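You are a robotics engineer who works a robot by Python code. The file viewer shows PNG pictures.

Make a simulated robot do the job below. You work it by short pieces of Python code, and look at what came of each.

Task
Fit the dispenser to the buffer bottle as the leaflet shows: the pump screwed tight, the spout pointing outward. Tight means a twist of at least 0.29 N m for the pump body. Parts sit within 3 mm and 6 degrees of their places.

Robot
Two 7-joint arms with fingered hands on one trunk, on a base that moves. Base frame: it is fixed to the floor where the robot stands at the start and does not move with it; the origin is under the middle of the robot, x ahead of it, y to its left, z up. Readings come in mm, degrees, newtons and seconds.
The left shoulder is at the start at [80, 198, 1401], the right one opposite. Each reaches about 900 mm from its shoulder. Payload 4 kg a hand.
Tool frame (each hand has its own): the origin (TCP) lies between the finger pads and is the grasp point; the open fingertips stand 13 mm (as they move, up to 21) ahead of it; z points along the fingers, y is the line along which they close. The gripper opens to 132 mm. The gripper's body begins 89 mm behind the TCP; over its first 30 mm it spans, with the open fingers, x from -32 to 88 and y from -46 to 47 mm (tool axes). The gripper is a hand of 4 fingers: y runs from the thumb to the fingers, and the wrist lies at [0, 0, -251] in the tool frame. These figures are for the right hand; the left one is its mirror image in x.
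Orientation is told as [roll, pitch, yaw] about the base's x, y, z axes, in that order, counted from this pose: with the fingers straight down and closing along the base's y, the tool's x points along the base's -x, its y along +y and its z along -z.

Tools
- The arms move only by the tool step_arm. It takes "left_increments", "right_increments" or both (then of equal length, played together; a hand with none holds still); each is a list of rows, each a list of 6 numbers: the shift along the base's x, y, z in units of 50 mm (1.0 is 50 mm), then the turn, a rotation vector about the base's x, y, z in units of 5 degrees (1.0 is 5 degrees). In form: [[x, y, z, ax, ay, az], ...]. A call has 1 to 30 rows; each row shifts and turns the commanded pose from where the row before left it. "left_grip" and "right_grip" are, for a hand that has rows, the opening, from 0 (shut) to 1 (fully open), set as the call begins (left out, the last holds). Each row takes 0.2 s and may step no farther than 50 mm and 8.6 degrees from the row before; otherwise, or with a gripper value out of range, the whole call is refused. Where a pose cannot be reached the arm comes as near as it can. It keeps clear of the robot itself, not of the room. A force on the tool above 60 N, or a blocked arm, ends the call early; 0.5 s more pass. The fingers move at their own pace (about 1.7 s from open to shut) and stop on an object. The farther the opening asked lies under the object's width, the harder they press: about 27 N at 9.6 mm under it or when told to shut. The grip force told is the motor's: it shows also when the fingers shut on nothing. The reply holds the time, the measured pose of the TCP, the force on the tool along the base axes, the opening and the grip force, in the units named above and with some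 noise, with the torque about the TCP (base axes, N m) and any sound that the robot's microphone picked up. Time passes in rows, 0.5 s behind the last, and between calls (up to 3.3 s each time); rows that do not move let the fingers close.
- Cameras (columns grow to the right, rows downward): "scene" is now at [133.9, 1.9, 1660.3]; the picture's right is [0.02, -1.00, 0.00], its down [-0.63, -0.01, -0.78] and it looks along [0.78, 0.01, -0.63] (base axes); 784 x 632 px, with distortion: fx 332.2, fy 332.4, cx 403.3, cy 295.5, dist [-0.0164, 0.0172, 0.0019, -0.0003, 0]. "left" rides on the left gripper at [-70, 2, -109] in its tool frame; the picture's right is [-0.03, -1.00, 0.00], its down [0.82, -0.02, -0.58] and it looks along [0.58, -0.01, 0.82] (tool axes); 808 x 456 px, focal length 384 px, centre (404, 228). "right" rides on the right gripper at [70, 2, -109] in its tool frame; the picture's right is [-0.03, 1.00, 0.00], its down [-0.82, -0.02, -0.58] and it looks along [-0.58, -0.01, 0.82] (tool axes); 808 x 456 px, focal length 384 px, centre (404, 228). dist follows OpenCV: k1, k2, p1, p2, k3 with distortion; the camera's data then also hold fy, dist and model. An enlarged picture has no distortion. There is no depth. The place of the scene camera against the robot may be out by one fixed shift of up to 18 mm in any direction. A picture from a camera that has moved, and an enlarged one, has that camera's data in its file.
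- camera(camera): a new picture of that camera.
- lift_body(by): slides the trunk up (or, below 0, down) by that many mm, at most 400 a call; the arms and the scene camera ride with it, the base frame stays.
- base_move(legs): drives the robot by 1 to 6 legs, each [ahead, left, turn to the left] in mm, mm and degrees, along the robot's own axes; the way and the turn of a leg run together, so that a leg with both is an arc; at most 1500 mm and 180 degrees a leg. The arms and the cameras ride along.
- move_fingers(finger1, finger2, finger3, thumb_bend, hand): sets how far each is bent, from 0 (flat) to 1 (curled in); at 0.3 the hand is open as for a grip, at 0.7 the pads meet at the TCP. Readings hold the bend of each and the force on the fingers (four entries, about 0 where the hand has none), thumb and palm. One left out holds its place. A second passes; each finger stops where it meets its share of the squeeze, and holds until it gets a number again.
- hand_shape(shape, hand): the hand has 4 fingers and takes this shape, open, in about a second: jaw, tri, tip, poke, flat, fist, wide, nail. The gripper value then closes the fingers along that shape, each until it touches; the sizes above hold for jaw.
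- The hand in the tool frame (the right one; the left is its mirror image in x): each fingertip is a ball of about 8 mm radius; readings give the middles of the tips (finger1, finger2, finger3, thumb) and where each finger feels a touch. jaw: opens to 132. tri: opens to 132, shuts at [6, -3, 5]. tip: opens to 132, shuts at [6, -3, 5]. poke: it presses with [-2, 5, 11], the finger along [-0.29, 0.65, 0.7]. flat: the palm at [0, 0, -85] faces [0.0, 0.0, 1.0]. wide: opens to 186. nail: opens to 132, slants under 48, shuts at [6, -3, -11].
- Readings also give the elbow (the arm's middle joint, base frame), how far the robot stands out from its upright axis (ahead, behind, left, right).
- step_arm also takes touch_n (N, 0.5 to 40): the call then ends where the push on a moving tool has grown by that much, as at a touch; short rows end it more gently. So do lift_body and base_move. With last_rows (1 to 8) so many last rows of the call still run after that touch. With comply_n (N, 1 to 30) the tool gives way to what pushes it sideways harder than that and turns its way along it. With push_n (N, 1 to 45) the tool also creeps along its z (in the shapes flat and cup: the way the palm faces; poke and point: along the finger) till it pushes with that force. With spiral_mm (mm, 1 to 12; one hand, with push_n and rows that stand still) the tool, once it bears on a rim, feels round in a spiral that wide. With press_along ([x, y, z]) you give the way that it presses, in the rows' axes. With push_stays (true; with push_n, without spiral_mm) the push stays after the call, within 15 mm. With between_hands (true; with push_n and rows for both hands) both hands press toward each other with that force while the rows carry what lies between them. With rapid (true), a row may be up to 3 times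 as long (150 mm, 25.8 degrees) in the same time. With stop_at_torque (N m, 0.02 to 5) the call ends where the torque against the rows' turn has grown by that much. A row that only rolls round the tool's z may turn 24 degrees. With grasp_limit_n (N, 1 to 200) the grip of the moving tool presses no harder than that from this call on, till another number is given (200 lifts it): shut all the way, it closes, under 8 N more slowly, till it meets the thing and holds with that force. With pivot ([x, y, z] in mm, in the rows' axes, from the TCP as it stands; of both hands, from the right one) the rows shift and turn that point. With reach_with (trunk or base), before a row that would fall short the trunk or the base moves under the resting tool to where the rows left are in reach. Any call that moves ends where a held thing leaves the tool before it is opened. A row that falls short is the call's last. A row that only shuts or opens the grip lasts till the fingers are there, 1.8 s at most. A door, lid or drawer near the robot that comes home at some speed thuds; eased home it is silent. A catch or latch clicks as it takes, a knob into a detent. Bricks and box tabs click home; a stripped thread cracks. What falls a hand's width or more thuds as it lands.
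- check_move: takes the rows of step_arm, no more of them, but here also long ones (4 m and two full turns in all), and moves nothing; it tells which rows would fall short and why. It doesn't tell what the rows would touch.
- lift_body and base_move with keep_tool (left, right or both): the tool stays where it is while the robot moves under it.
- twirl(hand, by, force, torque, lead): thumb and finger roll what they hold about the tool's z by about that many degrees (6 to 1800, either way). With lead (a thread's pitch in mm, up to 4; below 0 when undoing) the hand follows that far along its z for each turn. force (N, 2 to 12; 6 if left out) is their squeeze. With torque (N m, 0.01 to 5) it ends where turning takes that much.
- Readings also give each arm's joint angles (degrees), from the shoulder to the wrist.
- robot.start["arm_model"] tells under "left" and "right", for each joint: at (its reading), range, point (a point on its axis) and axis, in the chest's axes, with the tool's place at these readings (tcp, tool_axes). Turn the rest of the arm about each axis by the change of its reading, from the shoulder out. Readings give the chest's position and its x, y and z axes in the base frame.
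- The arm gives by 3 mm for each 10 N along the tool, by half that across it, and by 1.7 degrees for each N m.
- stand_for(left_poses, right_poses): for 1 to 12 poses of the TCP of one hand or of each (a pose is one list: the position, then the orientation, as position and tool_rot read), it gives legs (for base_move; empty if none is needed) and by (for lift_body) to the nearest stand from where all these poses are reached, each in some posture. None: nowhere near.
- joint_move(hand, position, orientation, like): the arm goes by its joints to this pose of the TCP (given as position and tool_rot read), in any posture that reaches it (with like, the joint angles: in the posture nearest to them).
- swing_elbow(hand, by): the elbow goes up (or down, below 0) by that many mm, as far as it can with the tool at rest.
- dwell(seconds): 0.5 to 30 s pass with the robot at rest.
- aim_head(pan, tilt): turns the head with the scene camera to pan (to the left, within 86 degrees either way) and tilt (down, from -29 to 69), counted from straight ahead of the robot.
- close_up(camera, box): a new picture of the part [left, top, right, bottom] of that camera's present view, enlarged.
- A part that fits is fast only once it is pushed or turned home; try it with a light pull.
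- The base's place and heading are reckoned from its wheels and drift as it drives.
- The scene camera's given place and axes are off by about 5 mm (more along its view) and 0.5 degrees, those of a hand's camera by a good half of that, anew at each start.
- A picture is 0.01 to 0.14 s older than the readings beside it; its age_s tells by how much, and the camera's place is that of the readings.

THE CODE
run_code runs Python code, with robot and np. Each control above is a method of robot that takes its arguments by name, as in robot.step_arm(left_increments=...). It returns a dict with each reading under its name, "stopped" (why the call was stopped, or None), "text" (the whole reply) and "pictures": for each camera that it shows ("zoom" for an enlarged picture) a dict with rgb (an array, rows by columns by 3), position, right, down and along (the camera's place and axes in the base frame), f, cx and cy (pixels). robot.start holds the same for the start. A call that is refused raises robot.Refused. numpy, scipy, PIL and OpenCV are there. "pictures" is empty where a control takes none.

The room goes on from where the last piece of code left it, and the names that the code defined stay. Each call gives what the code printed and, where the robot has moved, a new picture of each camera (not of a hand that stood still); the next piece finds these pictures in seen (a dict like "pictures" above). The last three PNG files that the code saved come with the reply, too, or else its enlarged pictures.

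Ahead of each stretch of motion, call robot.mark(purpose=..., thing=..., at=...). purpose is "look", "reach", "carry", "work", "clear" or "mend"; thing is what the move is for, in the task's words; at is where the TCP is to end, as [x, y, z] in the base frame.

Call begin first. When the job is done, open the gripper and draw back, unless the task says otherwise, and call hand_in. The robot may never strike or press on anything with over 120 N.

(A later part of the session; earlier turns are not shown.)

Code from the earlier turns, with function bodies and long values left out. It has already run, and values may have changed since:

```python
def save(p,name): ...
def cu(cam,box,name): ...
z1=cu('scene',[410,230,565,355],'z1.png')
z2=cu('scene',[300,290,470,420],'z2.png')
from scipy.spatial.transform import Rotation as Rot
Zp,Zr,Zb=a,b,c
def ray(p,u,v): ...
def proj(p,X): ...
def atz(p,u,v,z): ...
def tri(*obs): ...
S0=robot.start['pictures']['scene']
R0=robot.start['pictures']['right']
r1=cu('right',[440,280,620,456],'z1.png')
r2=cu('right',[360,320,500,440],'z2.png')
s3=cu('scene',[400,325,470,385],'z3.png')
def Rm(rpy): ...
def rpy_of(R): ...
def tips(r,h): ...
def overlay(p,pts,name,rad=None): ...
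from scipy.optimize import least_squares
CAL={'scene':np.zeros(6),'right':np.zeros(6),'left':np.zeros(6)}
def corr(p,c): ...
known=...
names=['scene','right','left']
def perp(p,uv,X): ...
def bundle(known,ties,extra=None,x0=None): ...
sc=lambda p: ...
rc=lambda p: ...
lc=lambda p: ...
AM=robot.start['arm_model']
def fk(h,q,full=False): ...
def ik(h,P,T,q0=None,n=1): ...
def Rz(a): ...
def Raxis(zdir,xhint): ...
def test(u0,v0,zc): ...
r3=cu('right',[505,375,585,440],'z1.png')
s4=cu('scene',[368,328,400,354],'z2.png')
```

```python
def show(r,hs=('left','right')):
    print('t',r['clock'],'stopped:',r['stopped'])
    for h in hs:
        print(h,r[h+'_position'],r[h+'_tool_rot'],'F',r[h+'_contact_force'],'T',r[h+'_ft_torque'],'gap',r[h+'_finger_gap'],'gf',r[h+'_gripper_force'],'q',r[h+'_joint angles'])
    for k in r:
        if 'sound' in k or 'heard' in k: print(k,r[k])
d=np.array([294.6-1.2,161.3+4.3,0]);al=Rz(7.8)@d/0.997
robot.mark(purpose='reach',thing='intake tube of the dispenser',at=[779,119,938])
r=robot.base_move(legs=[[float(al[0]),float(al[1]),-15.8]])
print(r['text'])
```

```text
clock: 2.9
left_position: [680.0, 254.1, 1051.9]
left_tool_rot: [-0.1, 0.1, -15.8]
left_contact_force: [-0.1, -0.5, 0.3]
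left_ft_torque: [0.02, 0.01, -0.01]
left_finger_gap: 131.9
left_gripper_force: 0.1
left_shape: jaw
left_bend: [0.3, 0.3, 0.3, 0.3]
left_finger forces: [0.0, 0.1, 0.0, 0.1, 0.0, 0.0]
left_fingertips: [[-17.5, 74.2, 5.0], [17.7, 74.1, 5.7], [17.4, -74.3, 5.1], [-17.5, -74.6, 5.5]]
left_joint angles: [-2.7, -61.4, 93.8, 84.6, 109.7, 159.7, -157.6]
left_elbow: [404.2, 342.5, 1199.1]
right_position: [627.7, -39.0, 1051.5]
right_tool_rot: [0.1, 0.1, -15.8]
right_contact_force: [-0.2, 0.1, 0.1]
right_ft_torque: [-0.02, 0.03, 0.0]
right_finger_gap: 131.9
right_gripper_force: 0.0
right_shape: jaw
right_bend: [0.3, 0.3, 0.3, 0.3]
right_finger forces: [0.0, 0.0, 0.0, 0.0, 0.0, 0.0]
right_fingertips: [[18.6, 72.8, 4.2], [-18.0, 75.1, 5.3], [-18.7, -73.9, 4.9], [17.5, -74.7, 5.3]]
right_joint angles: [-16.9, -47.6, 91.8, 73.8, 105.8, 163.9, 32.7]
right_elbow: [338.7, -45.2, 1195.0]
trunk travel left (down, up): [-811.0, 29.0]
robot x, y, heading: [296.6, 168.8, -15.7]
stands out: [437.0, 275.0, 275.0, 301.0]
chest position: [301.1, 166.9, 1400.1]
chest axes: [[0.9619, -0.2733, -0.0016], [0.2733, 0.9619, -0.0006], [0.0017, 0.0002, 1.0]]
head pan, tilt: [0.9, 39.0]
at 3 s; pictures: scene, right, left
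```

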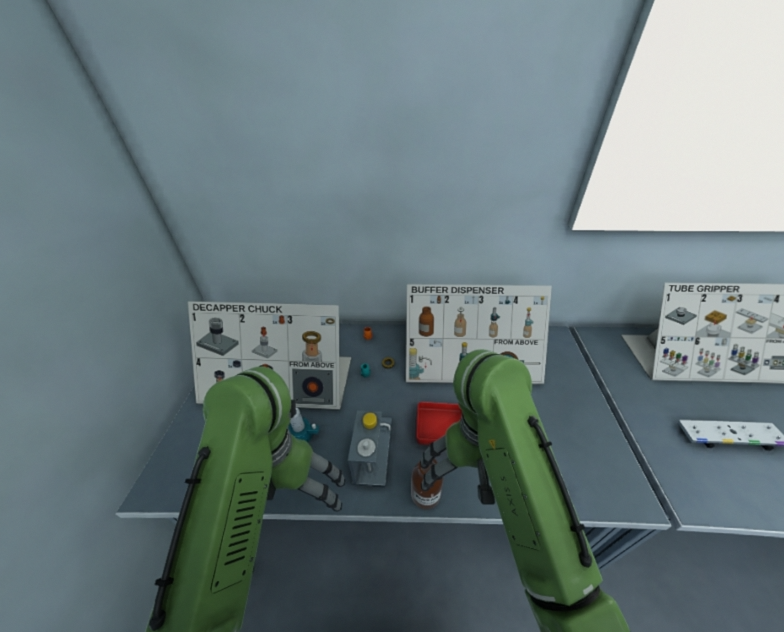

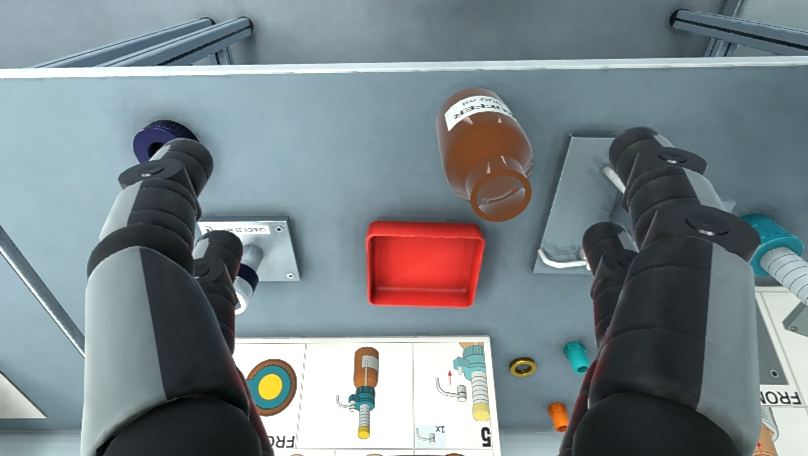

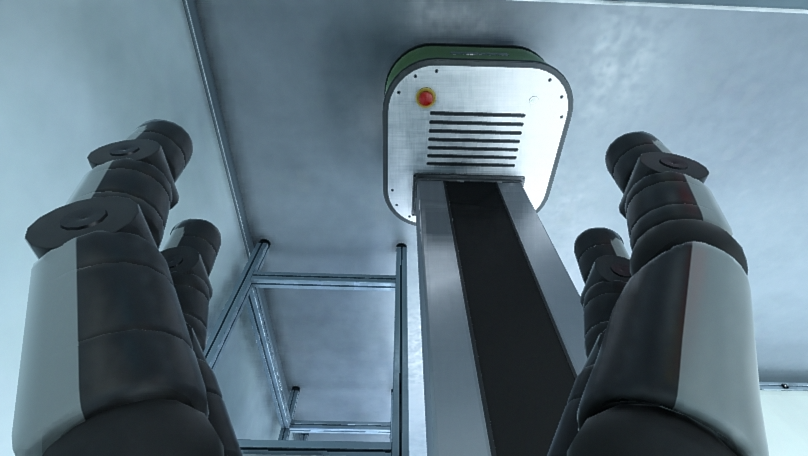

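```python
S1=seen['scene'];R1=seen['right'];L1=seen['left'];rd1=r
t1=cu('scene',[340,402,405,492],'z1.png')
t2=cu('right',[420,80,620,290],'z2.png')
t3=cu('scene',[280,392,335,448],'z3.png')
```

```text
at 3 s; pictures: z1.png, z2.png, z3.png
```

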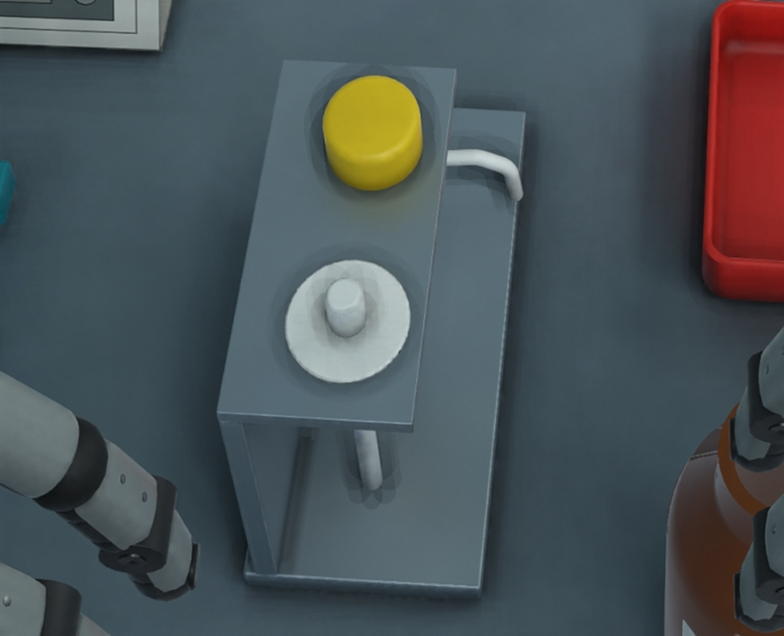

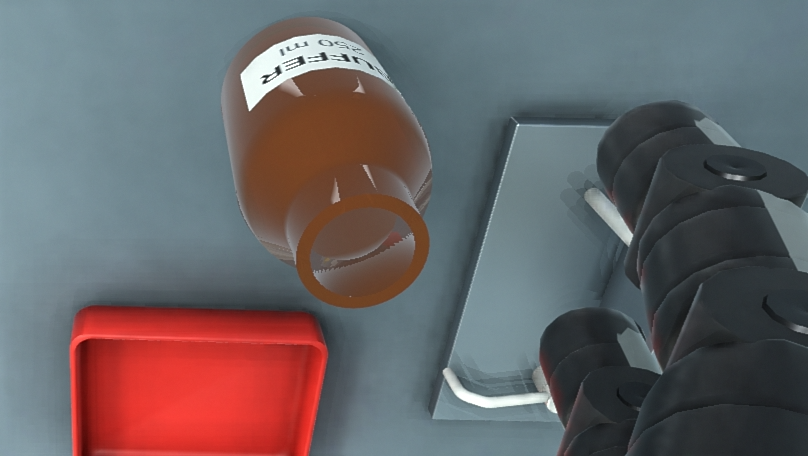

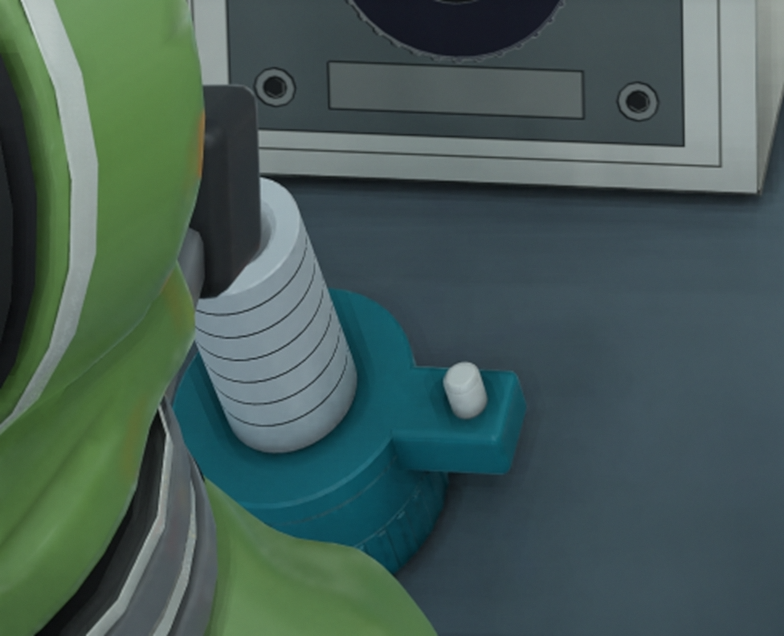

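```python
t4=cu('right',[455,160,545,230],'z1.png')
t5=cu('right',[520,225,610,285],'z2.png')
t6=cu('scene',[395,440,470,515],'z3.png')
```

```text
at 3 s; pictures: z1.png, z2.png, z3.png
```

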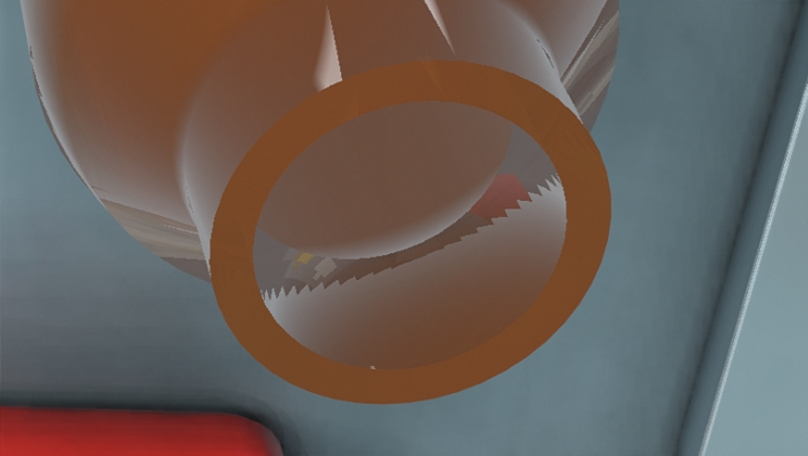

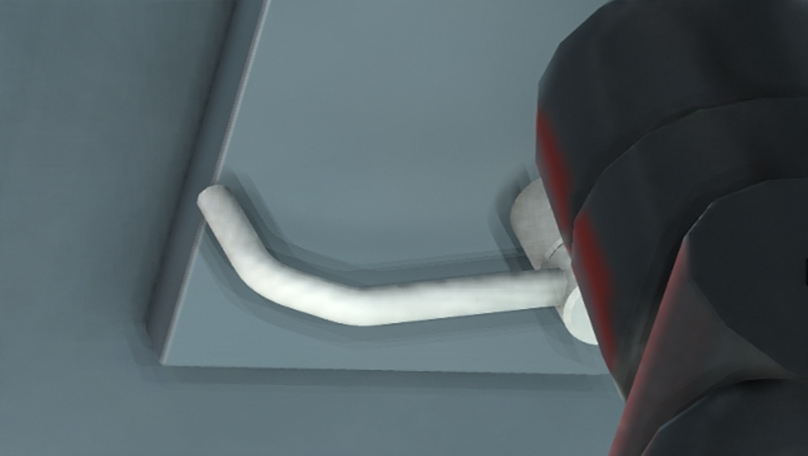

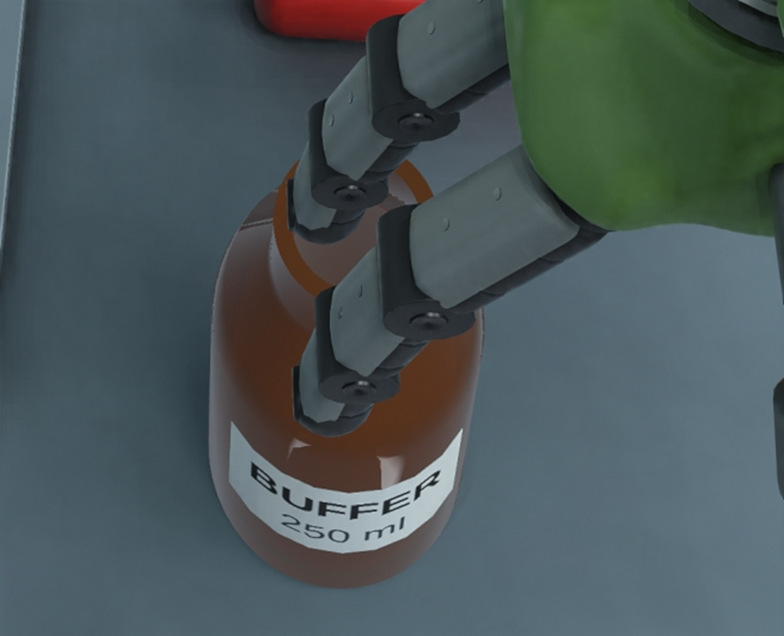

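```python
old={id(p) for p in (Zp,Zr,Zb,r1,r2,s3,r3,s4,S0,R0,z1,z2)}
def odo(p,o):
    if id(p) not in old: return p
    q=dict(p);R=Rz(o[2]);c=np.array([800,100,0.])
    q['position']=R@(np.array(p['position'])-c)+c+[o[0],o[1],0]
    for k in ('right','down','along'): q[k]=R@p[k]
    return q
S,Rr,Ll='scene','right','left'
TI={'mouth':[(S,Zb,(386,139)),(Rr,r1,(369.5,337)),(Rr,t4,(410,236))],
'b_nr':[(S,Zr,(392,602)),(Rr,r1,(468,142)),(S,t1,(481,587)),(Rr,t2,(517,123))],
'b_fr':[(S,Zr,(578,230)),(S,t1,(525,112)),(Rr,t5,(164,363))],
'b_nl':[(S,Zr,(168,543)),(S,t1,(244,573))],
's_nl':[(S,Zr,(142,303)),(S,t1,(218,413))],'s_nr':[(S,Zr,(322,352)),(S,t1,(413,423))],'s_fr':[(S,Zr,(469,87)),(S,t1,(457,69))],'s_fl':[(S,Zr,(303,45)),(S,t1,(283,60))],
'tubetip':[(S,Zr,(314,493)),(Rr,r1,(509,200)),(S,t1,(372,481)),(Rr,t2,(592,195))],
'nub':[(S,s4,(122,322)),(S,t1,(344,295))],'disc':[(S,s4,(128,380)),(S,t1,(348,321))],'knob':[(S,s4,(247,119)),(S,t1,(372,119))],
'plbot':[(S,s4,(268,376)),(Rr,r3,(516,272))],
'sptip':[(S,s4,(535,443)),(S,t1,(517,194)),(Rr,t5,(212,197))],'spbend':[(S,s4,(478,347)),(S,t1,(479,157)),(Rr,t5,(362,306))],
'hub':[(S,s4,(310,311)),(Rr,r3,(401,242))],
'nip':[(S,Zp,(485,368)),(S,t3,(462,376))],'barbase':[(S,Zp,(338,357)),(S,t3,(290,392))],
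'blk1':[(S,Zp,(509,433)),(S,t3,(497,437))],'blk2':[(S,Zp,(540,388)),(S,t3,(517,372))],
'tr1':[(S,s3,(147,345)),(Rr,r2,(582,240)),(Rr,t2,(324,347))],'tr2':[(S,s3,(553,452)),(Rr,r2,(276,180)),(Rr,t2,(73,341))]}
ODO=np.zeros(3)
def bundle2(TI,known,extra=None):
    ks=list(TI);P0=[tri(*[(corr(odo(p,ODO),CAL[n]),*uv) for n,p,uv in TI[k]])[0] for k in ks]
    def f(x):
        C={n:x[6*i:6*i+6] for i,n in enumerate(names)};o=x[18:21];P=dict(zip(ks,x[21:].reshape(-1,3)));res=[];cache={}
        def g(n,p):
            if id(p) not in cache: cache[id(p)]=corr(odo(p,o),C[n])
            return cache[id(p)]
        res+=list(C['scene'][:3]/12)+list(C['scene'][3:]/0.4)+list(o/[10,10,1])
        for n in ('right','left'): res+=list(C[n][:3]/2)+list(C[n][3:]/0.25)
        for n,p,uv,X,s in known: res+=list(perp(g(n,p),uv,X)/s)
        for k in ks:
            for n,p,uv in TI[k]: res+=list(perp(g(n,p),uv,P[k])/0.7)
        if extra: res+=list(extra(P,C))
        return np.array(res)
    s=least_squares(f,np.concatenate([CAL[n] for n in names]+[ODO]+P0),max_nfev=15)
    return {n:s.x[6*i:6*i+6] for i,n in enumerate(names)},s.x[18:21],dict(zip(ks,s.x[21:].reshape(-1,3))),s
def ex(P,C):
    o=[]
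    for g in (['b_nr','b_fr','b_nl'],['s_nl','s_nr','s_fr','s_fl'],['tr1','tr2'],['blk1','blk2']):
        z=np.array([P[k][2] for k in g]);o+=list((z-z.mean())/0.5)
    o+=list((P['nub'][:2]-P['disc'][:2])/0.5)+list((P['tubetip'][:2]-P['disc'][:2])/1.5)+list((P['knob'][:2]-P['plbot'][:2])/1)
    return o
C,O,P,s=bundle2(TI,known,ex)
print(C,O,s.cost,np.abs(s.fun).max())
for k in P: print(k,P[k])
```

```text
{'scene': array([-0.2 , 12.88, -7.17, -0.18, -0.02,  0.17]), 'right': array([-0.9 , -0.65, -1.58,  0.28, -0.23,  0.02]), 'left': array([-0.,  0.,  0., -0., -0.,  0.])} [ 0.3   3.06 -0.03] 20.05483260657564 1.757830777163157
mouth [705.28   5.05 934.41]
b_nr [745.72  95.64 801.1 ]
b_fr [912.1   39.69 800.72]
b_nl [770.79 171.89 800.78]
s_nl [770.62 168.39 918.38]
s_nr [751.85 111.04 918.37]
s_fr [866.19  72.66 918.37]
s_fl [885.53 129.99 918.34]
tubetip [786.15 124.32 808.79]
nub [786.54 124.46 938.88]
disc [786.51 124.46 922.46]
knob [843.68 105.02 937.41]
plbot [843.39 104.84 862.26]
sptip [881.14  50.93 798.66]
spbend [883.78  63.97 826.99]
hub [894.65 101.25 826.84]
nip [919.23 245.79 845.73]
barbase [931.4  285.4  836.63]
blk1 [909.62 240.27 833.27]
blk2 [924.73 234.96 833.29]
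tr1 [825.01 -11.16 823.37]
tr2 [ 784.64 -130.33  823.24]
at 3 s; pictures: none, as the robot has not moved
```

```python
CAL.update(C);ODO=O;PT=P
from scipy.interpolate import CubicSpline, PchipInterpolator
from scipy.spatial.transform import Slerp
HD=-15.7
U=Rz(HD)[:,0];V=Rz(HD)[:,1];Z=np.array([0,0,1.])
def pose(r,h): return np.array(r[h+'_position'],float),Rm(r[h+'_tool_rot'])
def traj(wps,n=None,vmax=40,wmax=7.5,ease=True):
    # wps: list of (P,R); returns poses sampled per row
    Ps=np.array([w[0] for w in wps],float);Rs=Rot.from_matrix([w[1] for w in wps])
    seg=[max(np.linalg.norm(Ps[i+1]-Ps[i])/vmax,np.degrees((Rs[i+1]*Rs[i].inv()).magnitude())/wmax,1e-3) for i in range(len(wps)-1)]
    s=np.concatenate([[0],np.cumsum(seg)]);fp=PchipInterpolator(s,Ps);fr=Slerp(s,Rs)
    k=n or max(2,int(np.ceil(s[-1]))+1)
    while True:
        w=np.ones(k)
        if ease and k>=4: w[0]=0.55;w[-1]=0.4;w[-2]=0.8
        t=np.clip(np.concatenate([[0],np.cumsum(w)])/w.sum()*s[-1],0,s[-1])
        pp=fp(t);rr=fr(t)
        dp=np.diff(pp,axis=0);dw=np.degrees((rr[1:]*rr[:-1].inv()).as_rotvec())
        if np.linalg.norm(dp,axis=1).max()<49 and np.linalg.norm(dw,axis=1).max()<8.5: break
        k+=1
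    return np.hstack([dp/50,dw/5]).tolist(),pp,rr
def rows(wps,**k): return traj(wps,**k)[0]
def both(wl,wr,**k):
    n=max(len(rows(wl,**k)),len(rows(wr,**k)));return rows(wl,n=n,**k),rows(wr,n=n,**k)
r=robot.hand_shape(shape='tip',hand='left')
print(r['left_fingertips'],r['left_bend'],r['left_finger_gap'])
BOT=np.array([705.3,5.0,934.4])
for hd in (25,40,55):
    a=np.radians(HD+hd);zd=np.array([np.cos(a),np.sin(a),-0.2]);RH=Raxis(zd,[0,0,-1]);PH=np.array([BOT[0],BOT[1],846])
    w=[pose(r,'right'),(PH-RH[:,2]*115,RH),(PH,RH)]
    print(hd,robot.check_move(right_increments=rows(w))['text'])
    e,q=ik('right',Rz(-HD)@(PH-np.array(r['chest position'])),Rz(-HD)@RH,n=1);print(round(e,1),q.round())
p=robot.camera(camera='left')['pictures']['left'];save(p,'z1.png')
```

```text
[[-17.5, 74.2, 5.0], [17.7, 74.1, 5.7], [17.4, -74.3, 5.1], [-17.5, -74.6, 5.5]] [0.3, 0.3, 0.3, 0.3] 131.9
25 right hand would fall short: row 8 (row 8: joint 5 at its end (1 is at the shoulder); short by 15.0 mm and 8.0 degrees; another posture of the arm reaches the last pose; with reach_with the robot looks for a place from which the rows are in reach)
right fingertips at the last pose, as now bent (base frame): [[693.0, 78.0, 828.0], [700.0, 79.0, 864.0], [724.0, -67.0, 863.0], [717.0, -68.0, 828.0]]
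1.6 [-18. -18. -12.  91. 164. -22. 115.]
40 right hand would fall short: row 6, 7, 8, 9, 10, 11, 12, 13 (row 6: joint 5 at its end (1 is at the shoulder); short by 11.0 mm and 5.0 degrees; another posture of the arm reaches the last pose; with reach_with the robot looks for a place from which the rows are in reach)
right fingertips at the last pose, as now bent (base frame): [[675.0, 73.0, 828.0], [681.0, 76.0, 863.0], [742.0, -59.0, 863.0], [736.0, -62.0, 828.0]]
0.0 [  3. -27.  15.  73. 119. -51. 161.]
55 right hand would fall short: row 6, 7, 8, 9, 10, 11, 12, 13, 14 (row 6: joint 5 at its end (1 is at the shoulder); short by 12.0 mm and 5.0 degrees; another posture of the arm reaches the last pose; with reach_with the robot looks for a place from which the rows are in reach)
right fingertips at the last pose, as now bent (base frame): [[658.0, 63.0, 828.0], [664.0, 68.0, 864.0], [757.0, -47.0, 864.0], [752.0, -52.0, 828.0]]
0.0 [ 14. -26.  33.  52. 113. -78. 172.]
at 4 s; pictures: scene, z1.png
```

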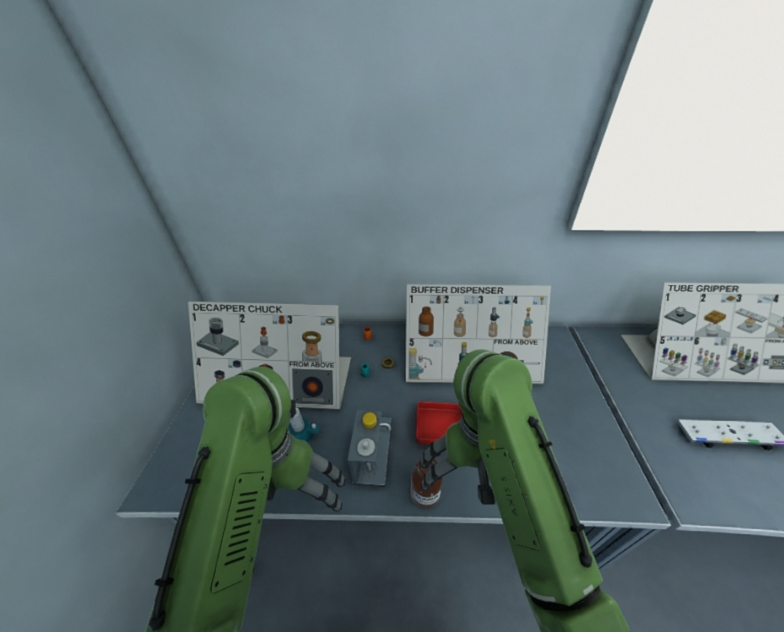

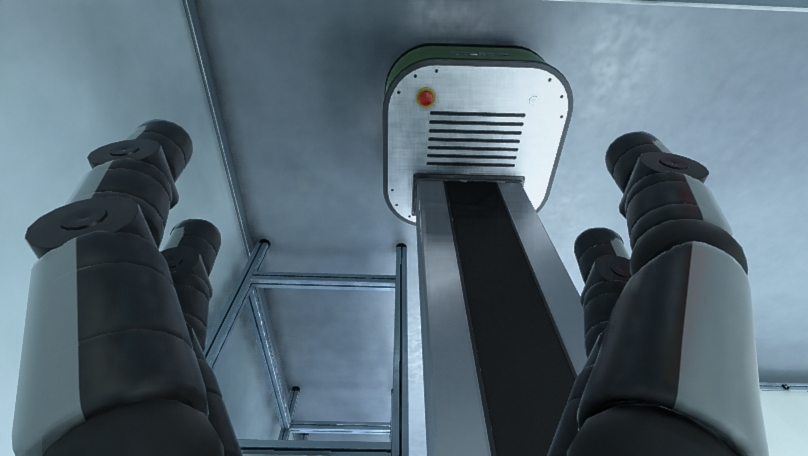

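```python
def tochest(r,P,T):
    A=np.array(r['chest axes']).T;return A.T@(np.array(P)-np.array(r['chest position'])),A.T@T
def fkw(r,h,q):
    A=np.array(r['chest axes']).T;P,T,pts=fk(h,q,True);c=np.array(r['chest position']);return A@P+c,A@T,pts@A.T+c
def uvz(P): return (Rz(-HD)@np.array(P))
def allik(r,h,P,T,n=10):
    m=AM[h];lo,hi=np.array(m['range']).T;rng=np.random.default_rng(1);out=[]
    for k in range(n):
        e,q=ik(h,*tochest(r,P,T),q0=rng.uniform(lo,hi))
        if e<1 and not any(np.abs(q-o).max()<15 for o in out): out.append(q)
    return out
for hd in (0,15,30,45):
    a=np.radians(HD+hd);zd=np.array([np.cos(a),np.sin(a),-0.2]);RH=Raxis(zd,[0,0,-1]);PH=np.array([BOT[0],BOT[1],846])
    print(hd,'pre',[q.round() for q in allik(r,'right',PH-RH[:,2]*110,RH)])
    print(hd,'at ',[q.round() for q in allik(r,'right',PH,RH)])
```

```text
0 pre [array([ -89.,  -24.,   -2.,   91.,  -49., -102.,   56.]), array([ -89.,  -33.,   16.,   79.,  -49., -101.,   58.]), array([  91.,  -60.,    2.,   88., -126.,   97.,  -89.]), array([ -89.,  -51.,   62.,   40.,   68.,   99., -172.])]
0 at  [array([-54., -17.,  -1.,  80., -80., -62.,  43.]), array([ -54.,  -29.,   24.,   63.,   64.,   62., -167.])]
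15 pre [array([-77., -38.,   0.,  95., -76., -70.,  51.]), array([ -77.,  -40.,    5.,   92.,   64.,   70., -168.]), array([ -77.,  -53.,   32.,   74.,   62.,   71., -163.])]
15 at  [array([ -36.,  -23.,   -0.,   84., -121.,  -31.,   54.]), array([ -36.,  -31.,   15.,   74., -123.,  -32.,   57.]), array([ -36.,  -24.,    2.,   83.,   43.,   31., -142.]), array([ -36.,  -35.,   25.,   67.,   38.,   34., -137.])]
30 pre [array([ 28., -49.,  21.,  82., -99.,  68., -54.])]
30 at  [array([-11., -26.,   5.,  81., -55.,  30., -57.]), array([-11., -28.,  10.,  78., 141., -30., 137.]), array([-11., -34.,  22.,  69., -52.,  32., -61.])]
45 pre [array([  43.,  -32.,   12.,   82., -130.,  100.,  -57.])]
45 at  [array([  7., -24.,  12.,  73., -98.,  61., -44.]), array([  7., -16.,  -5.,  83., -99.,  60., -43.]), array([  7., -25.,  15.,  71., 115., -61., 168.])]
at 4 s; pictures: none, as the robot has not moved
```

```python
q0=np.array(r['right_joint angles'])
def simj(r,h,q0,q1,n=9):
    for t in np.linspace(0,1,n):
        P_,T_,pts=fkw(r,h,q0+(q1-q0)*t);print('  ',uvz(P_).round(),'z',uvz(T_[:,2]).round(2),'x',uvz(T_[:,0]).round(2),'wrist',uvz(pts[5]).round())
print('left',uvz(r['left_position']),'bottle',uvz(BOT))
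for hd,up,like in ((35,-1,[0,-25,15,71,125,-45,150]),(40,-1,[7,-24,12,73,-98,61,-44]),(40,1,[6,-31,24,71,127,-65,-14])):
    a=np.radians(HD+hd);zd=np.array([np.cos(a),np.sin(a),-0.2]);RH=Raxis(zd,[0,0,up]);PH=np.array([BOT[0],BOT[1],846])
    e,qa=ik('right',*tochest(r,PH,RH),q0=like)
    for back,upz in ((50,110),):
        Pp=PH-np.array([np.cos(a),np.sin(a),0])*back+Z*upz
        e2,q1=ik('right',*tochest(r,Pp,RH),q0=qa);print(hd,up,round(e,1),qa.round(),round(e2,1),q1.round());simj(r,'right',q0,q1)
```

```text
left [ 584.55  427.43 1052.8 ] bottle [677.63 195.67 934.4 ]
35 -1 0.0 [ -4. -32.  21.  69. 129. -41. 151.] 0.0 [ 10. -65.  53.  79. 111. -51. 172.]
   [ 613.  133. 1052.] z [-0.  0. -1.] x [-1.  0.  0.] wrist [ 613.  133. 1303.]
   [ 645.   31. 1024.] z [ 0.13 -0.33 -0.93] x [-0.98  0.07 -0.16] wrist [ 612.  115. 1259.]
   [ 681.  -45. 1022.] z [ 0.31 -0.56 -0.77] x [-0.92  0.02 -0.38] wrist [ 604.   96. 1215.]
   [ 718.  -85. 1031.] z [ 0.51 -0.65 -0.57] x [-0.8  -0.12 -0.59] wrist [ 589.   77. 1173.]
   [ 750.  -85. 1038.] z [ 0.72 -0.58 -0.38] x [-0.61 -0.28 -0.74] wrist [ 569.   60. 1133.]
   [ 766.  -49. 1033.] z [ 0.89 -0.38 -0.25] x [-0.4  -0.37 -0.84] wrist [ 542.   46. 1096.]
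   [ 756.   13. 1014.] z [ 0.98 -0.09 -0.19] x [-0.21 -0.36 -0.91] wrist [ 511.   35. 1062.]
   [714.  89. 986.] z [ 0.95  0.25 -0.18] x [-0.12 -0.25 -0.96] wrist [ 475.   28. 1031.]
   [637. 167. 956.] z [ 0.8   0.56 -0.2 ] x [-0.16 -0.11 -0.98] wrist [ 435.   26. 1005.]
40 -1 0.0 [  3. -30.  21.  68. -87.  51. -47.] 0.0 [  17.  -49.   29.   95. -111.   65.  -28.]
   [ 613.  133. 1052.] z [-0.  0. -1.] x [-1.  0.  0.] wrist [ 613.  133. 1303.]
   [ 619.  -34. 1051.] z [ 0.02 -0.57 -0.82] x [-1.    0.01 -0.04] wrist [ 613.  110. 1257.]
   [ 582. -150. 1130.] z [-0.1  -0.94 -0.33] x [-0.99  0.06  0.11] wrist [ 607.   87. 1213.]
   [ 543. -170. 1245.] z [-0.2  -0.93  0.3 ] x [-0.91  0.29  0.31] wrist [ 593.   64. 1170.]
   [ 535. -100. 1332.] z [-0.16 -0.57  0.8 ] x [-0.68  0.65  0.33] wrist [ 574.   44. 1130.]
   [ 566.   18. 1344.] z [ 0.07 -0.04  1.  ] x [-0.37  0.93  0.06] wrist [ 549.   27. 1093.]
   [ 616.  125. 1264.] z [0.38 0.44 0.81] x [-0.12  0.9  -0.42] wrist [ 519.   15. 1060.]
   [ 648.  178. 1118.] z [0.65 0.68 0.35] x [-0.06  0.5  -0.87] wrist [ 486.    7. 1031.]
   [639. 164. 956.] z [ 0.75  0.63 -0.2 ] x [-0.15 -0.13 -0.98] wrist [ 451.    5. 1005.]
40 1 0.0 [  3. -29.  18.  70. 120. -51. -19.] 0.0 [ 17. -48.  27.  96. 104. -65.   8.]
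   [ 613.  133. 1052.] z [-0.  0. -1.] x [-1.  0.  0.] wrist [ 613.  133. 1303.]
   [ 654.   19. 1026.] z [ 0.16 -0.36 -0.92] x [-0.96 -0.26 -0.07] wrist [ 613.  110. 1257.]
   [ 695.  -66. 1033.] z [ 0.35 -0.61 -0.71] x [-0.85 -0.52  0.03] wrist [ 607.   87. 1212.]
   [ 734. -109. 1055.] z [ 0.56 -0.69 -0.46] x [-0.67 -0.7   0.24] wrist [ 593.   64. 1170.]
   [ 767. -106. 1073.] z [ 0.77 -0.6  -0.23] x [-0.43 -0.75  0.51] wrist [ 573.   44. 1130.]
   [ 782.  -64. 1072.] z [ 0.93 -0.36 -0.08] x [-0.18 -0.64  0.75] wrist [ 548.   27. 1093.]
   [ 770.    6. 1049.] z [ 1.   -0.03 -0.04] x [ 0.03 -0.42  0.91] wrist [ 519.   15. 1060.]
   [ 723.   87. 1006.] z [ 0.94  0.32 -0.1 ] x [ 0.15 -0.14  0.98] wrist [ 486.    7. 1030.]
   [639. 164. 956.] z [ 0.75  0.63 -0.2 ] x [0.15 0.13 0.98] wrist [ 451.    5. 1005.]
at 4 s; pictures: none, as the robot has not moved
```

```python
def handpts(P_,T_,h='right',half=82):
    sx=1 if h=='right' else -1
    L=[[x,y,13] for x in(-26,26) for y in(-half,half)]+[[x,y,-40] for x in(-35,35) for y in(-half+10,half-10)]+[[sx*x,y,z] for x in(-32,92) for y in(-47,47) for z in (-89,-125)]+[[x,y,-251] for x in(-60,60) for y in(-60,60)]
    return P_+np.array(L)@T_.T
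for hd,back,upz in ((50,100,40),(55,100,50),(60,100,50),(55,90,80)):
    a=np.radians(HD+hd);zd=np.array([np.cos(a),np.sin(a),-0.1]);RH=Raxis(zd,[0,0,1]);PH=np.array([BOT[0],BOT[1],843])
    e,qa=ik('right',*tochest(r,PH,RH),q0=[6,-31,24,71,127,-65,-14])
    Pp=PH-np.array([np.cos(a),np.sin(a),0])*back+Z*upz
    e2,q1=ik('right',*tochest(r,Pp,RH),q0=qa);print(hd,round(e,1),qa.round(),round(e2,1),q1.round())
    P0=np.array(r['right_position']);dl=(Pp-P0)/np.linalg.norm(Pp-P0)
    for t in np.linspace(0,1,11):
        P_,T_,pts=fkw(r,'right',q0+(q1-q0)*t);hp=handpts(P_,T_)
        db=np.hypot(np.maximum(np.linalg.norm(hp[:,:2]-BOT[:2],axis=1)-34,0),np.maximum(hp[:,2]-935,0)).min()
        off=P_-P0;off=np.linalg.norm(off-dl*np.clip(off@dl,0,np.linalg.norm(Pp-P0)))
        print('   ',uvz(P_).round(),'minz',hp[:,2].min().round(),'bottle',db.round(),'off',off.round())
```

```text
50 0.0 [ 12. -19.  16.  59. 123. -75. -15.] 0.0 [  42.  -31.   22.   70.  119. -108.    6.]
    [ 613.  133. 1052.] minz 1039.0 bottle 104.0 off 2.0
    [ 657.   21. 1023.] minz 981.0 bottle 81.0 off 117.0
    [ 700.  -71. 1020.] minz 957.0 bottle 161.0 off 218.0
    [ 740. -132. 1028.] minz 950.0 bottle 189.0 off 291.0
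    [ 777. -159. 1036.] minz 951.0 bottle 169.0 off 332.0
    [ 803. -154. 1033.] minz 951.0 bottle 189.0 off 341.0
    [ 813. -121. 1018.] minz 944.0 bottle 172.0 off 320.0
    [800. -69. 990.] minz 925.0 bottle 178.0 off 271.0
    [762.  -6. 955.] minz 895.0 bottle 104.0 off 197.0
    [698.  59. 918.] minz 870.0 bottle 26.0 off 105.0
    [613. 119. 883.] minz 848.0 bottle 84.0 off 0.0
55 0.0 [ 14. -16.  15.  56. 121. -83. -11.] 0.0 [  41.  -27.   23.   69.  120. -114.   12.]
    [ 613.  133. 1052.] minz 1039.0 bottle 104.0 off 2.0
    [ 661.   20. 1026.] minz 983.0 bottle 83.0 off 117.0
    [ 708.  -71. 1026.] minz 963.0 bottle 165.0 off 219.0
    [ 753. -130. 1039.] minz 960.0 bottle 193.0 off 293.0
    [ 793. -155. 1051.] minz 966.0 bottle 171.0 off 336.0
    [ 822. -146. 1053.] minz 970.0 bottle 186.0 off 345.0
    [ 832. -111. 1041.] minz 965.0 bottle 178.0 off 323.0
    [ 818.  -58. 1014.] minz 934.0 bottle 182.0 off 273.0
    [776.   4. 977.] minz 905.0 bottle 106.0 off 198.0
    [709.  63. 936.] minz 880.0 bottle 24.0 off 105.0
    [620. 114. 893.] minz 858.0 bottle 84.0 off 0.0
60 0.0 [ 16. -12.  15.  53. 120. -90.  -8.] 0.0 [  40.  -22.   23.   65.  121. -119.   15.]
    [ 613.  133. 1052.] minz 1039.0 bottle 104.0 off 2.0
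    [ 664.   21. 1027.] minz 983.0 bottle 83.0 off 117.0
    [ 716.  -69. 1029.] minz 964.0 bottle 166.0 off 219.0
    [ 766. -127. 1044.] minz 965.0 bottle 194.0 off 295.0
    [ 810. -148. 1058.] minz 972.0 bottle 169.0 off 338.0
    [ 841. -136. 1061.] minz 977.0 bottle 182.0 off 348.0
    [ 852.  -98. 1049.] minz 971.0 bottle 177.0 off 326.0
    [ 836.  -45. 1022.] minz 936.0 bottle 183.0 off 276.0
    [791.  14. 984.] minz 906.0 bottle 106.0 off 201.0
    [720.  68. 940.] minz 880.0 bottle 22.0 off 106.0
    [628. 109. 893.] minz 858.0 bottle 84.0 off 0.0
55 0.0 [ 14. -16.  15.  56. 121. -83. -11.] 0.0 [  38.  -31.   25.   76.  120. -111.   16.]
    [ 613.  133. 1052.] minz 1039.0 bottle 104.0 off 2.0
    [ 661.   23. 1029.] minz 986.0 bottle 83.0 off 116.0
    [ 708.  -66. 1033.] minz 968.0 bottle 164.0 off 216.0
    [ 753. -124. 1050.] minz 972.0 bottle 203.0 off 289.0
    [ 792. -147. 1069.] minz 983.0 bottle 177.0 off 331.0
    [ 820. -136. 1078.] minz 993.0 bottle 185.0 off 339.0
    [ 830. -100. 1072.] minz 989.0 bottle 190.0 off 317.0
    [ 817.  -46. 1050.] minz 956.0 bottle 188.0 off 267.0
    [ 777.   15. 1015.] minz 930.0 bottle 114.0 off 194.0
    [712.  74. 971.] minz 907.0 bottle 26.0 off 103.0
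    [626. 122. 923.] minz 888.0 bottle 78.0 off 0.0
at 4 s; pictures: none, as the robot has not moved
```

```python
hd=55;a=np.radians(HD+hd);hdir=np.array([np.cos(a),np.sin(a),0]);RH=Raxis(hdir-0.09*Z,[0,0,1]);PH=np.array([BOT[0],BOT[1],843])
e,qa=ik('right',*tochest(r,PH,RH),q0=[6,-31,24,71,127,-65,-14])
Pp=PH-hdir*80+Z*25
e2,q1=ik('right',*tochest(r,Pp,RH),q0=qa);print(qa.round(),q1.round())
def jpath(qs,ts,N=200):
    f=PchipInterpolator(ts,np.array(qs,float));out=[fkw(r,'right',f(t)) for t in np.linspace(ts[0],ts[-1],N)]
    return out
def rep(out,step=20):
    for P_,T_,pts in out[::step]+[out[-1]]:
        hp=handpts(P_,T_);db=np.hypot(np.maximum(np.linalg.norm(hp[:,:2]-BOT[:2],axis=1)-34,0),np.maximum(hp[:,2]-935,0)).min()
        print('   ',uvz(P_).round(),'z',uvz(T_[:,2]).round(2),'minz',hp[:,2].min().round(),'bottle',db.round(),'elbow',uvz(pts[3]).round())
out=jpath([q0,[-14,-58,75,75,140,85,5],[-12,-62,45,92,148,0,-10],[8,-56,30,92,132,-65,-3],q1],[0,0.28,0.57,0.8,1])
rep(out)
w=[(p_,t_) for p_,t_,_ in out[::4]]+[(Pp,RH)];w[0]=pose(r,'right')
rw=rows(w,wmax=8.2,vmax=45);print(len(rw))
print(robot.check_move(right_increments=rw[:30])['text'])
```

```text
[ 14. -15.  15.  55. 122. -83. -12.] [  36.  -23.   20.   63.  119. -107.    4.]
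    [ 613.  133. 1052.] z [-0.  0. -1.] minz 1039.0 bottle 104.0 elbow [ 339.   50. 1192.]
    [620.  97. 995.] z [ 0.06 -0.11 -0.99] minz 972.0 bottle 58.0 elbow [ 314.   43. 1180.]
    [640.  76. 940.] z [ 0.22 -0.15 -0.96] minz 906.0 bottle 70.0 elbow [ 286.   36. 1169.]
    [668.  61. 904.] z [ 0.45 -0.16 -0.88] minz 852.0 bottle 83.0 elbow [ 258.   30. 1159.]
    [692.  66. 910.] z [ 0.71 -0.09 -0.69] minz 840.0 bottle 61.0 elbow [ 221.   22. 1151.]
    [695.  93. 950.] z [ 0.9   0.06 -0.43] minz 870.0 bottle 62.0 elbow [ 182.   14. 1149.]
    [668. 133. 980.] z [ 0.95  0.27 -0.18] minz 903.0 bottle 69.0 elbow [ 154.   13. 1151.]
    [ 632.  166. 1005.] z [0.88 0.47 0.02] minz 919.0 bottle 43.0 elbow [ 141.   37. 1148.]
    [ 592.  198. 1002.] z [0.75 0.66 0.08] minz 911.0 bottle 30.0 elbow [ 143.   72. 1139.]
    [592. 196. 941.] z [0.63 0.77 0.01] minz 874.0 bottle 9.0 elbow [ 195.   94. 1108.]
    [632. 130. 868.] z [ 0.57  0.82 -0.09] minz 831.0 bottle 70.0 elbow [ 289.   68. 1076.]
31
right hand would fall short: row 26, 27, 28, 29, 30 (row 26: the arm would meet the robot's body; short by 13.0 mm and 5.0 degrees; another posture of the arm reaches the last pose; with reach_with the robot looks for a place from which the rows are in reach)
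right fingertips at the last pose, as now bent (base frame): [[692.0, -84.0, 895.0], [689.0, -85.0, 859.0], [596.0, 30.0, 860.0], [598.0, 31.0, 896.0]]
at 4 s; pictures: scene
```

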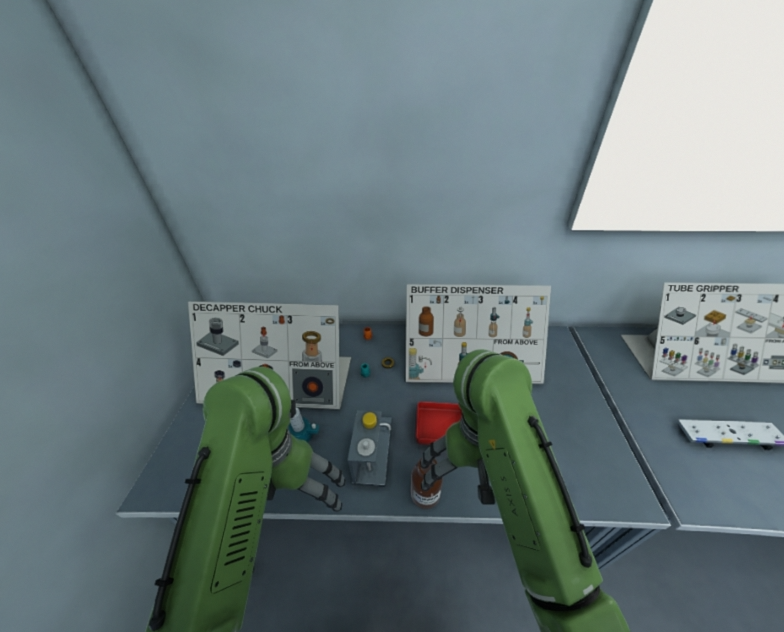

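```python
print('nut',uvz(atz(rc(R1),163,140,815)),'chuck',uvz(atz(rc(R1),290,218,803)),uvz(atz(rc(R1),240,295,880)))
hd=62;a=np.radians(HD+hd);hdir=np.array([np.cos(a),np.sin(a),0]);RH=Raxis(hdir-0.12*Z,[0,0,1]);PH=np.array([BOT[0],BOT[1],843])
e,qa=ik('right',*tochest(r,PH,RH),q0=[6,-31,24,71,127,-65,-14])
Pp=PH-hdir*70+Z*15
e2,q1=ik('right',*tochest(r,Pp,RH),q0=qa);print(qa.round(),q1.round())
K=8
def cost(x):
    Q=np.vstack([q0,x.reshape(-1,7),q1]);F=[fkw(r,'right',q) for q in Q];res=[]
    for i in range(len(Q)-1):
        res+=list((F[i+1][0]-F[i][0])/40)+list(np.degrees(Rot.from_matrix(F[i+1][1]@F[i][1].T).as_rotvec())/14)+list((Q[i+1]-Q[i])/np.array([12,20,20,20,25,25,25]))
    for q,(P_,T_,pts) in zip(Q[1:-1],F[1:-1]):
        hp=handpts(P_,T_);db=np.hypot(np.maximum(np.linalg.norm(hp[:,:2]-BOT[:2],axis=1)-34,0),np.maximum(hp[:,2]-935,0)).min()
        res+=[max(0,65-db)/4,max(0,850-hp[:,2].min())/4,max(0,q[4]-148)/2,max(0,-60-q[1])/2,max(0,uvz(pts[3])[1]-55)/5,max(0,230-uvz(pts[3])[0])/15]
    return np.array(res)
f=PchipInterpolator([0,.28,.57,.8,1],np.array([q0,[-20,-50,75,70,140,85,5],[-25,-45,45,75,148,0,-10],[0,-35,30,70,132,-65,-3],q1],float))
s=least_squares(cost,f(np.linspace(0,1,K+2)[1:-1]).ravel(),max_nfev=25)
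Q=np.vstack([q0,s.x.reshape(-1,7),q1]);print(Q.round())
out=jpath(Q,np.linspace(0,1,K+2));rep(out)
w=[(p_,t_) for p_,t_,_ in out[::4]]+[(Pp,RH)];w[0]=pose(r,'right');w=w[:-2]+w[-1:]
rw=rows(w,wmax=8.4,vmax=45);print(len(rw))
print(robot.check_move(right_increments=rw[:30])['text'])
```

```text
nut [677.5  -97.56 815.  ] chuck [776.33   0.14 803.  ] [817.6 -39.9 880. ]
[ 16. -11.  15.  53. 118. -91.  -6.] [  32.  -16.   19.   57.  117. -110.    5.]
[[ -17.  -48.   92.   74.  106.  164.   33.]
 [ -20.  -52.   85.   82.  116.  138.   27.]
 [ -21.  -60.   78.   89.  125.  112.   19.]
 [ -21.  -60.   67.   91.  132.   80.   17.]
 [ -19.  -60.   64.   82.  134.   48.   18.]
 [  -9.  -60.   62.   70.  138.    6.   22.]
 [   2.  -52.   53.   64.  139.  -32.   22.]
 [   9.  -42.   43.   64.  134.  -64.   16.]
 [  21.  -28.   33.   58.  124.  -95.   10.]
 [  32.  -16.   19.   57.  117. -110.    5.]]
    [ 613.  133. 1052.] z [-0.  0. -1.] minz 1039.0 bottle 104.0 elbow [ 339.   50. 1192.]
    [ 625.  109. 1028.] z [ 0.14 -0.12 -0.98] minz 999.0 bottle 73.0 elbow [ 314.   42. 1178.]
    [631.  85. 998.] z [ 0.31 -0.2  -0.93] minz 955.0 bottle 62.0 elbow [ 273.   26. 1169.]
    [659.  72. 964.] z [ 0.51 -0.21 -0.83] minz 907.0 bottle 67.0 elbow [ 244.   15. 1157.]
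    [699.  75. 951.] z [ 0.72 -0.17 -0.67] minz 879.0 bottle 63.0 elbow [ 230.   12. 1152.]
    [726.  88. 933.] z [ 0.87 -0.02 -0.48] minz 851.0 bottle 62.0 elbow [ 223.   20. 1151.]
    [730. 104. 938.] z [ 0.95  0.19 -0.25] minz 852.0 bottle 64.0 elbow [ 221.   38. 1144.]
    [724. 135. 962.] z [0.91 0.41 0.  ] minz 878.0 bottle 58.0 elbow [ 234.   52. 1123.]
    [700. 178. 966.] z [0.72 0.68 0.1 ] minz 862.0 bottle 41.0 elbow [ 261.   57. 1103.]
    [665. 171. 909.] z [ 0.53  0.85 -0.02] minz 845.0 bottle 44.0 elbow [ 298.   55. 1086.]
    [645. 134. 858.] z [ 0.47  0.88 -0.12] minz 828.0 bottle 64.0 elbow [ 321.   45. 1073.]
30
right hand would fall short: row 23 (row 23: the arm would meet the robot's body; short by 9.0 mm and 5.0 degrees; another posture of the arm reaches the last pose; with reach_with the robot looks for a place from which the rows are in reach)
right fingertips at the last pose, as now bent (base frame): [[714.0, -92.0, 876.0], [711.0, -95.0, 840.0], [604.0, 7.0, 840.0], [607.0, 10.0, 876.0]]
at 4 s; pictures: scene
```

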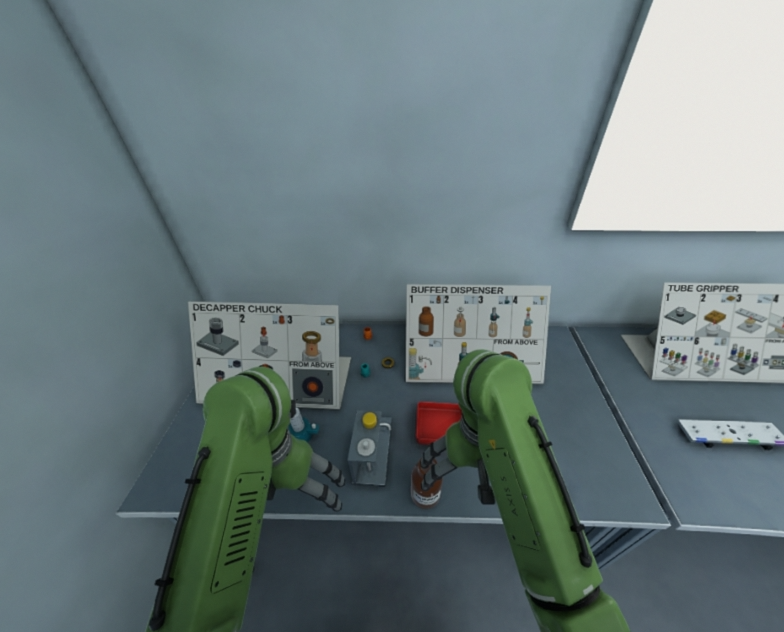

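```python
def handpts(P_,T_,h='right',half=82):
    sx=1 if h=='right' else -1
    L=[[x,y,13] for x in(-26,26) for y in np.linspace(-half,half,7)]+[[x,y,-40] for x in(-35,35) for y in(-half+10,0,half-10)]+[[sx*x,y,z] for x in(-32,92) for y in(-47,47) for z in (-89,-125)]+[[x,y,-251] for x in(-60,60) for y in(-60,60)]
    return P_+np.array(L)@T_.T
hd=58;a=np.radians(HD+hd);hdir=np.array([np.cos(a),np.sin(a),0]);RH=Raxis(hdir-0.12*Z,[0,0,1]);PH=np.array([BOT[0],BOT[1],843])
e,qa=ik('right',*tochest(r,PH,RH),q0=[6,-31,24,71,127,-65,-14])
Pp=PH-hdir*95+Z*22
e2,q1=ik('right',*tochest(r,Pp,RH),q0=qa);print(qa.round(),q1.round())
K=10
def cost(x):
    Q=np.vstack([q0,x.reshape(-1,7),q1]);F=[fkw(r,'right',q) for q in Q];res=[]
    for i in range(len(Q)-1):
        res+=list((F[i+1][0]-F[i][0])/40)+list(np.degrees(Rot.from_matrix(F[i+1][1]@F[i][1].T).as_rotvec())/14)+list((Q[i+1]-Q[i])/np.array([14,20,20,20,30,30,30]))
    for k,(q,(P_,T_,pts)) in enumerate(zip(Q[1:-1],F[1:-1])):
        hp=handpts(P_,T_);db=np.hypot(np.maximum(np.linalg.norm(hp[:,:2]-BOT[:2],axis=1)-34,0),np.maximum(hp[:,2]-935,0)).min()
        res+=[max(0,(60 if k<K-1 else 50)-db)/3,max(0,(870 if k<K-2 else 845)-hp[:,2].min())/4,max(0,q[4]-145)/2,max(0,-60-q[1])/2,max(0,uvz(pts[3])[1]-60)/8,max(0,200-uvz(pts[3])[0])/15]
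    return np.array(res)
f=PchipInterpolator([0,.28,.57,.8,1],np.array([q0,[-25,-55,75,80,130,85,5],[-30,-55,55,80,140,0,10],[0,-45,30,80,132,-65,8],q1],float))
s=least_squares(cost,f(np.linspace(0,1,K+2)[1:-1]).ravel(),max_nfev=25)
Q=np.vstack([q0,s.x.reshape(-1,7),q1]);print(Q.round())
out=jpath(Q,np.linspace(0,1,K+2));rep(out,14)
w=[(p_,t_) for p_,t_,_ in out[::4]]+[(Pp,RH)];w[0]=pose(r,'right');w=w[:-2]+w[-1:]
rw=rows(w,wmax=8.4,vmax=45);print(len(rw))
print(robot.check_move(right_increments=rw[:30])['text'])
```

```text
[ 15. -15.  16.  55. 118. -86.  -8.] [  39.  -21.   20.   61.  118. -114.    8.]
[[ -17.  -48.   92.   74.  106.  164.   33.]
 [ -24.  -53.   85.   88.  114.  148.   36.]
 [ -31.  -58.   77.  101.  122.  133.   37.]
 [ -36.  -59.   67.  112.  128.  121.   33.]
 [ -41.  -59.   56.  120.  134.  105.   29.]
 [ -46.  -58.   46.  123.  139.   86.   27.]
 [ -50.  -59.   40.  119.  142.   60.   27.]
 [ -47.  -60.   37.  107.  144.   22.   29.]
 [ -28.  -53.   37.   87.  135.  -16.   28.]
 [  -4.  -44.   32.   76.  125.  -52.   25.]
 [  18.  -31.   29.   67.  119.  -86.   20.]
 [  39.  -21.   20.   61.  118. -114.    8.]]
    [ 613.  133. 1052.] z [-0.  0. -1.] minz 1039.0 bottle 104.0 elbow [ 339.   50. 1192.]
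    [ 604.  145. 1050.] z [ 0.11 -0.02 -0.99] minz 1030.0 bottle 105.0 elbow [ 315.   42. 1179.]
    [ 595.  155. 1046.] z [ 0.22 -0.02 -0.97] minz 1019.0 bottle 106.0 elbow [ 289.   28. 1170.]
    [ 589.  168. 1046.] z [ 0.33  0.02 -0.94] minz 1012.0 bottle 111.0 elbow [ 268.   11. 1161.]
    [ 582.  179. 1043.] z [ 0.42  0.07 -0.91] minz 1000.0 bottle 112.0 elbow [ 250.   -8. 1151.]
    [ 579.  194. 1038.] z [ 0.5   0.14 -0.86] minz 987.0 bottle 108.0 elbow [ 235.  -28. 1145.]
    [ 580.  210. 1028.] z [ 0.57  0.21 -0.79] minz 967.0 bottle 95.0 elbow [ 225.  -49. 1141.]
    [ 585.  229. 1017.] z [ 0.65  0.29 -0.7 ] minz 946.0 bottle 81.0 elbow [ 218.  -69. 1141.]
    [ 593.  251. 1006.] z [ 0.72  0.4  -0.56] minz 928.0 bottle 66.0 elbow [ 211.  -83. 1145.]
    [592. 271. 986.] z [ 0.75  0.54 -0.39] minz 905.0 bottle 59.0 elbow [ 200.  -85. 1148.]
    [620. 266. 960.] z [ 0.77  0.6  -0.21] minz 873.0 bottle 9.0 elbow [ 191.  -42. 1134.]
    [643. 245. 945.] z [ 0.75  0.65 -0.09] minz 862.0 bottle 0.0 elbow [ 195.   10. 1118.]
    [649. 220. 919.] z [ 0.68  0.73 -0.07] minz 848.0 bottle 0.0 elbow [ 220.   51. 1102.]
    [657. 180. 900.] z [ 0.58  0.81 -0.08] minz 844.0 bottle 0.0 elbow [ 267.   64. 1087.]
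    [635. 126. 872.] z [ 0.53  0.84 -0.11] minz 837.0 bottle 32.0 elbow [ 298.   62. 1077.]
    [627. 115. 865.] z [ 0.53  0.84 -0.12] minz 835.0 bottle 45.0 elbow [ 302.   61. 1075.]
30
every row is in reach
right fingertips at the last pose, as now bent (base frame): [[689.0, -109.0, 883.0], [686.0, -112.0, 847.0], [586.0, -3.0, 847.0], [589.0, 0.0, 883.0]]
at 4 s; pictures: scene
```

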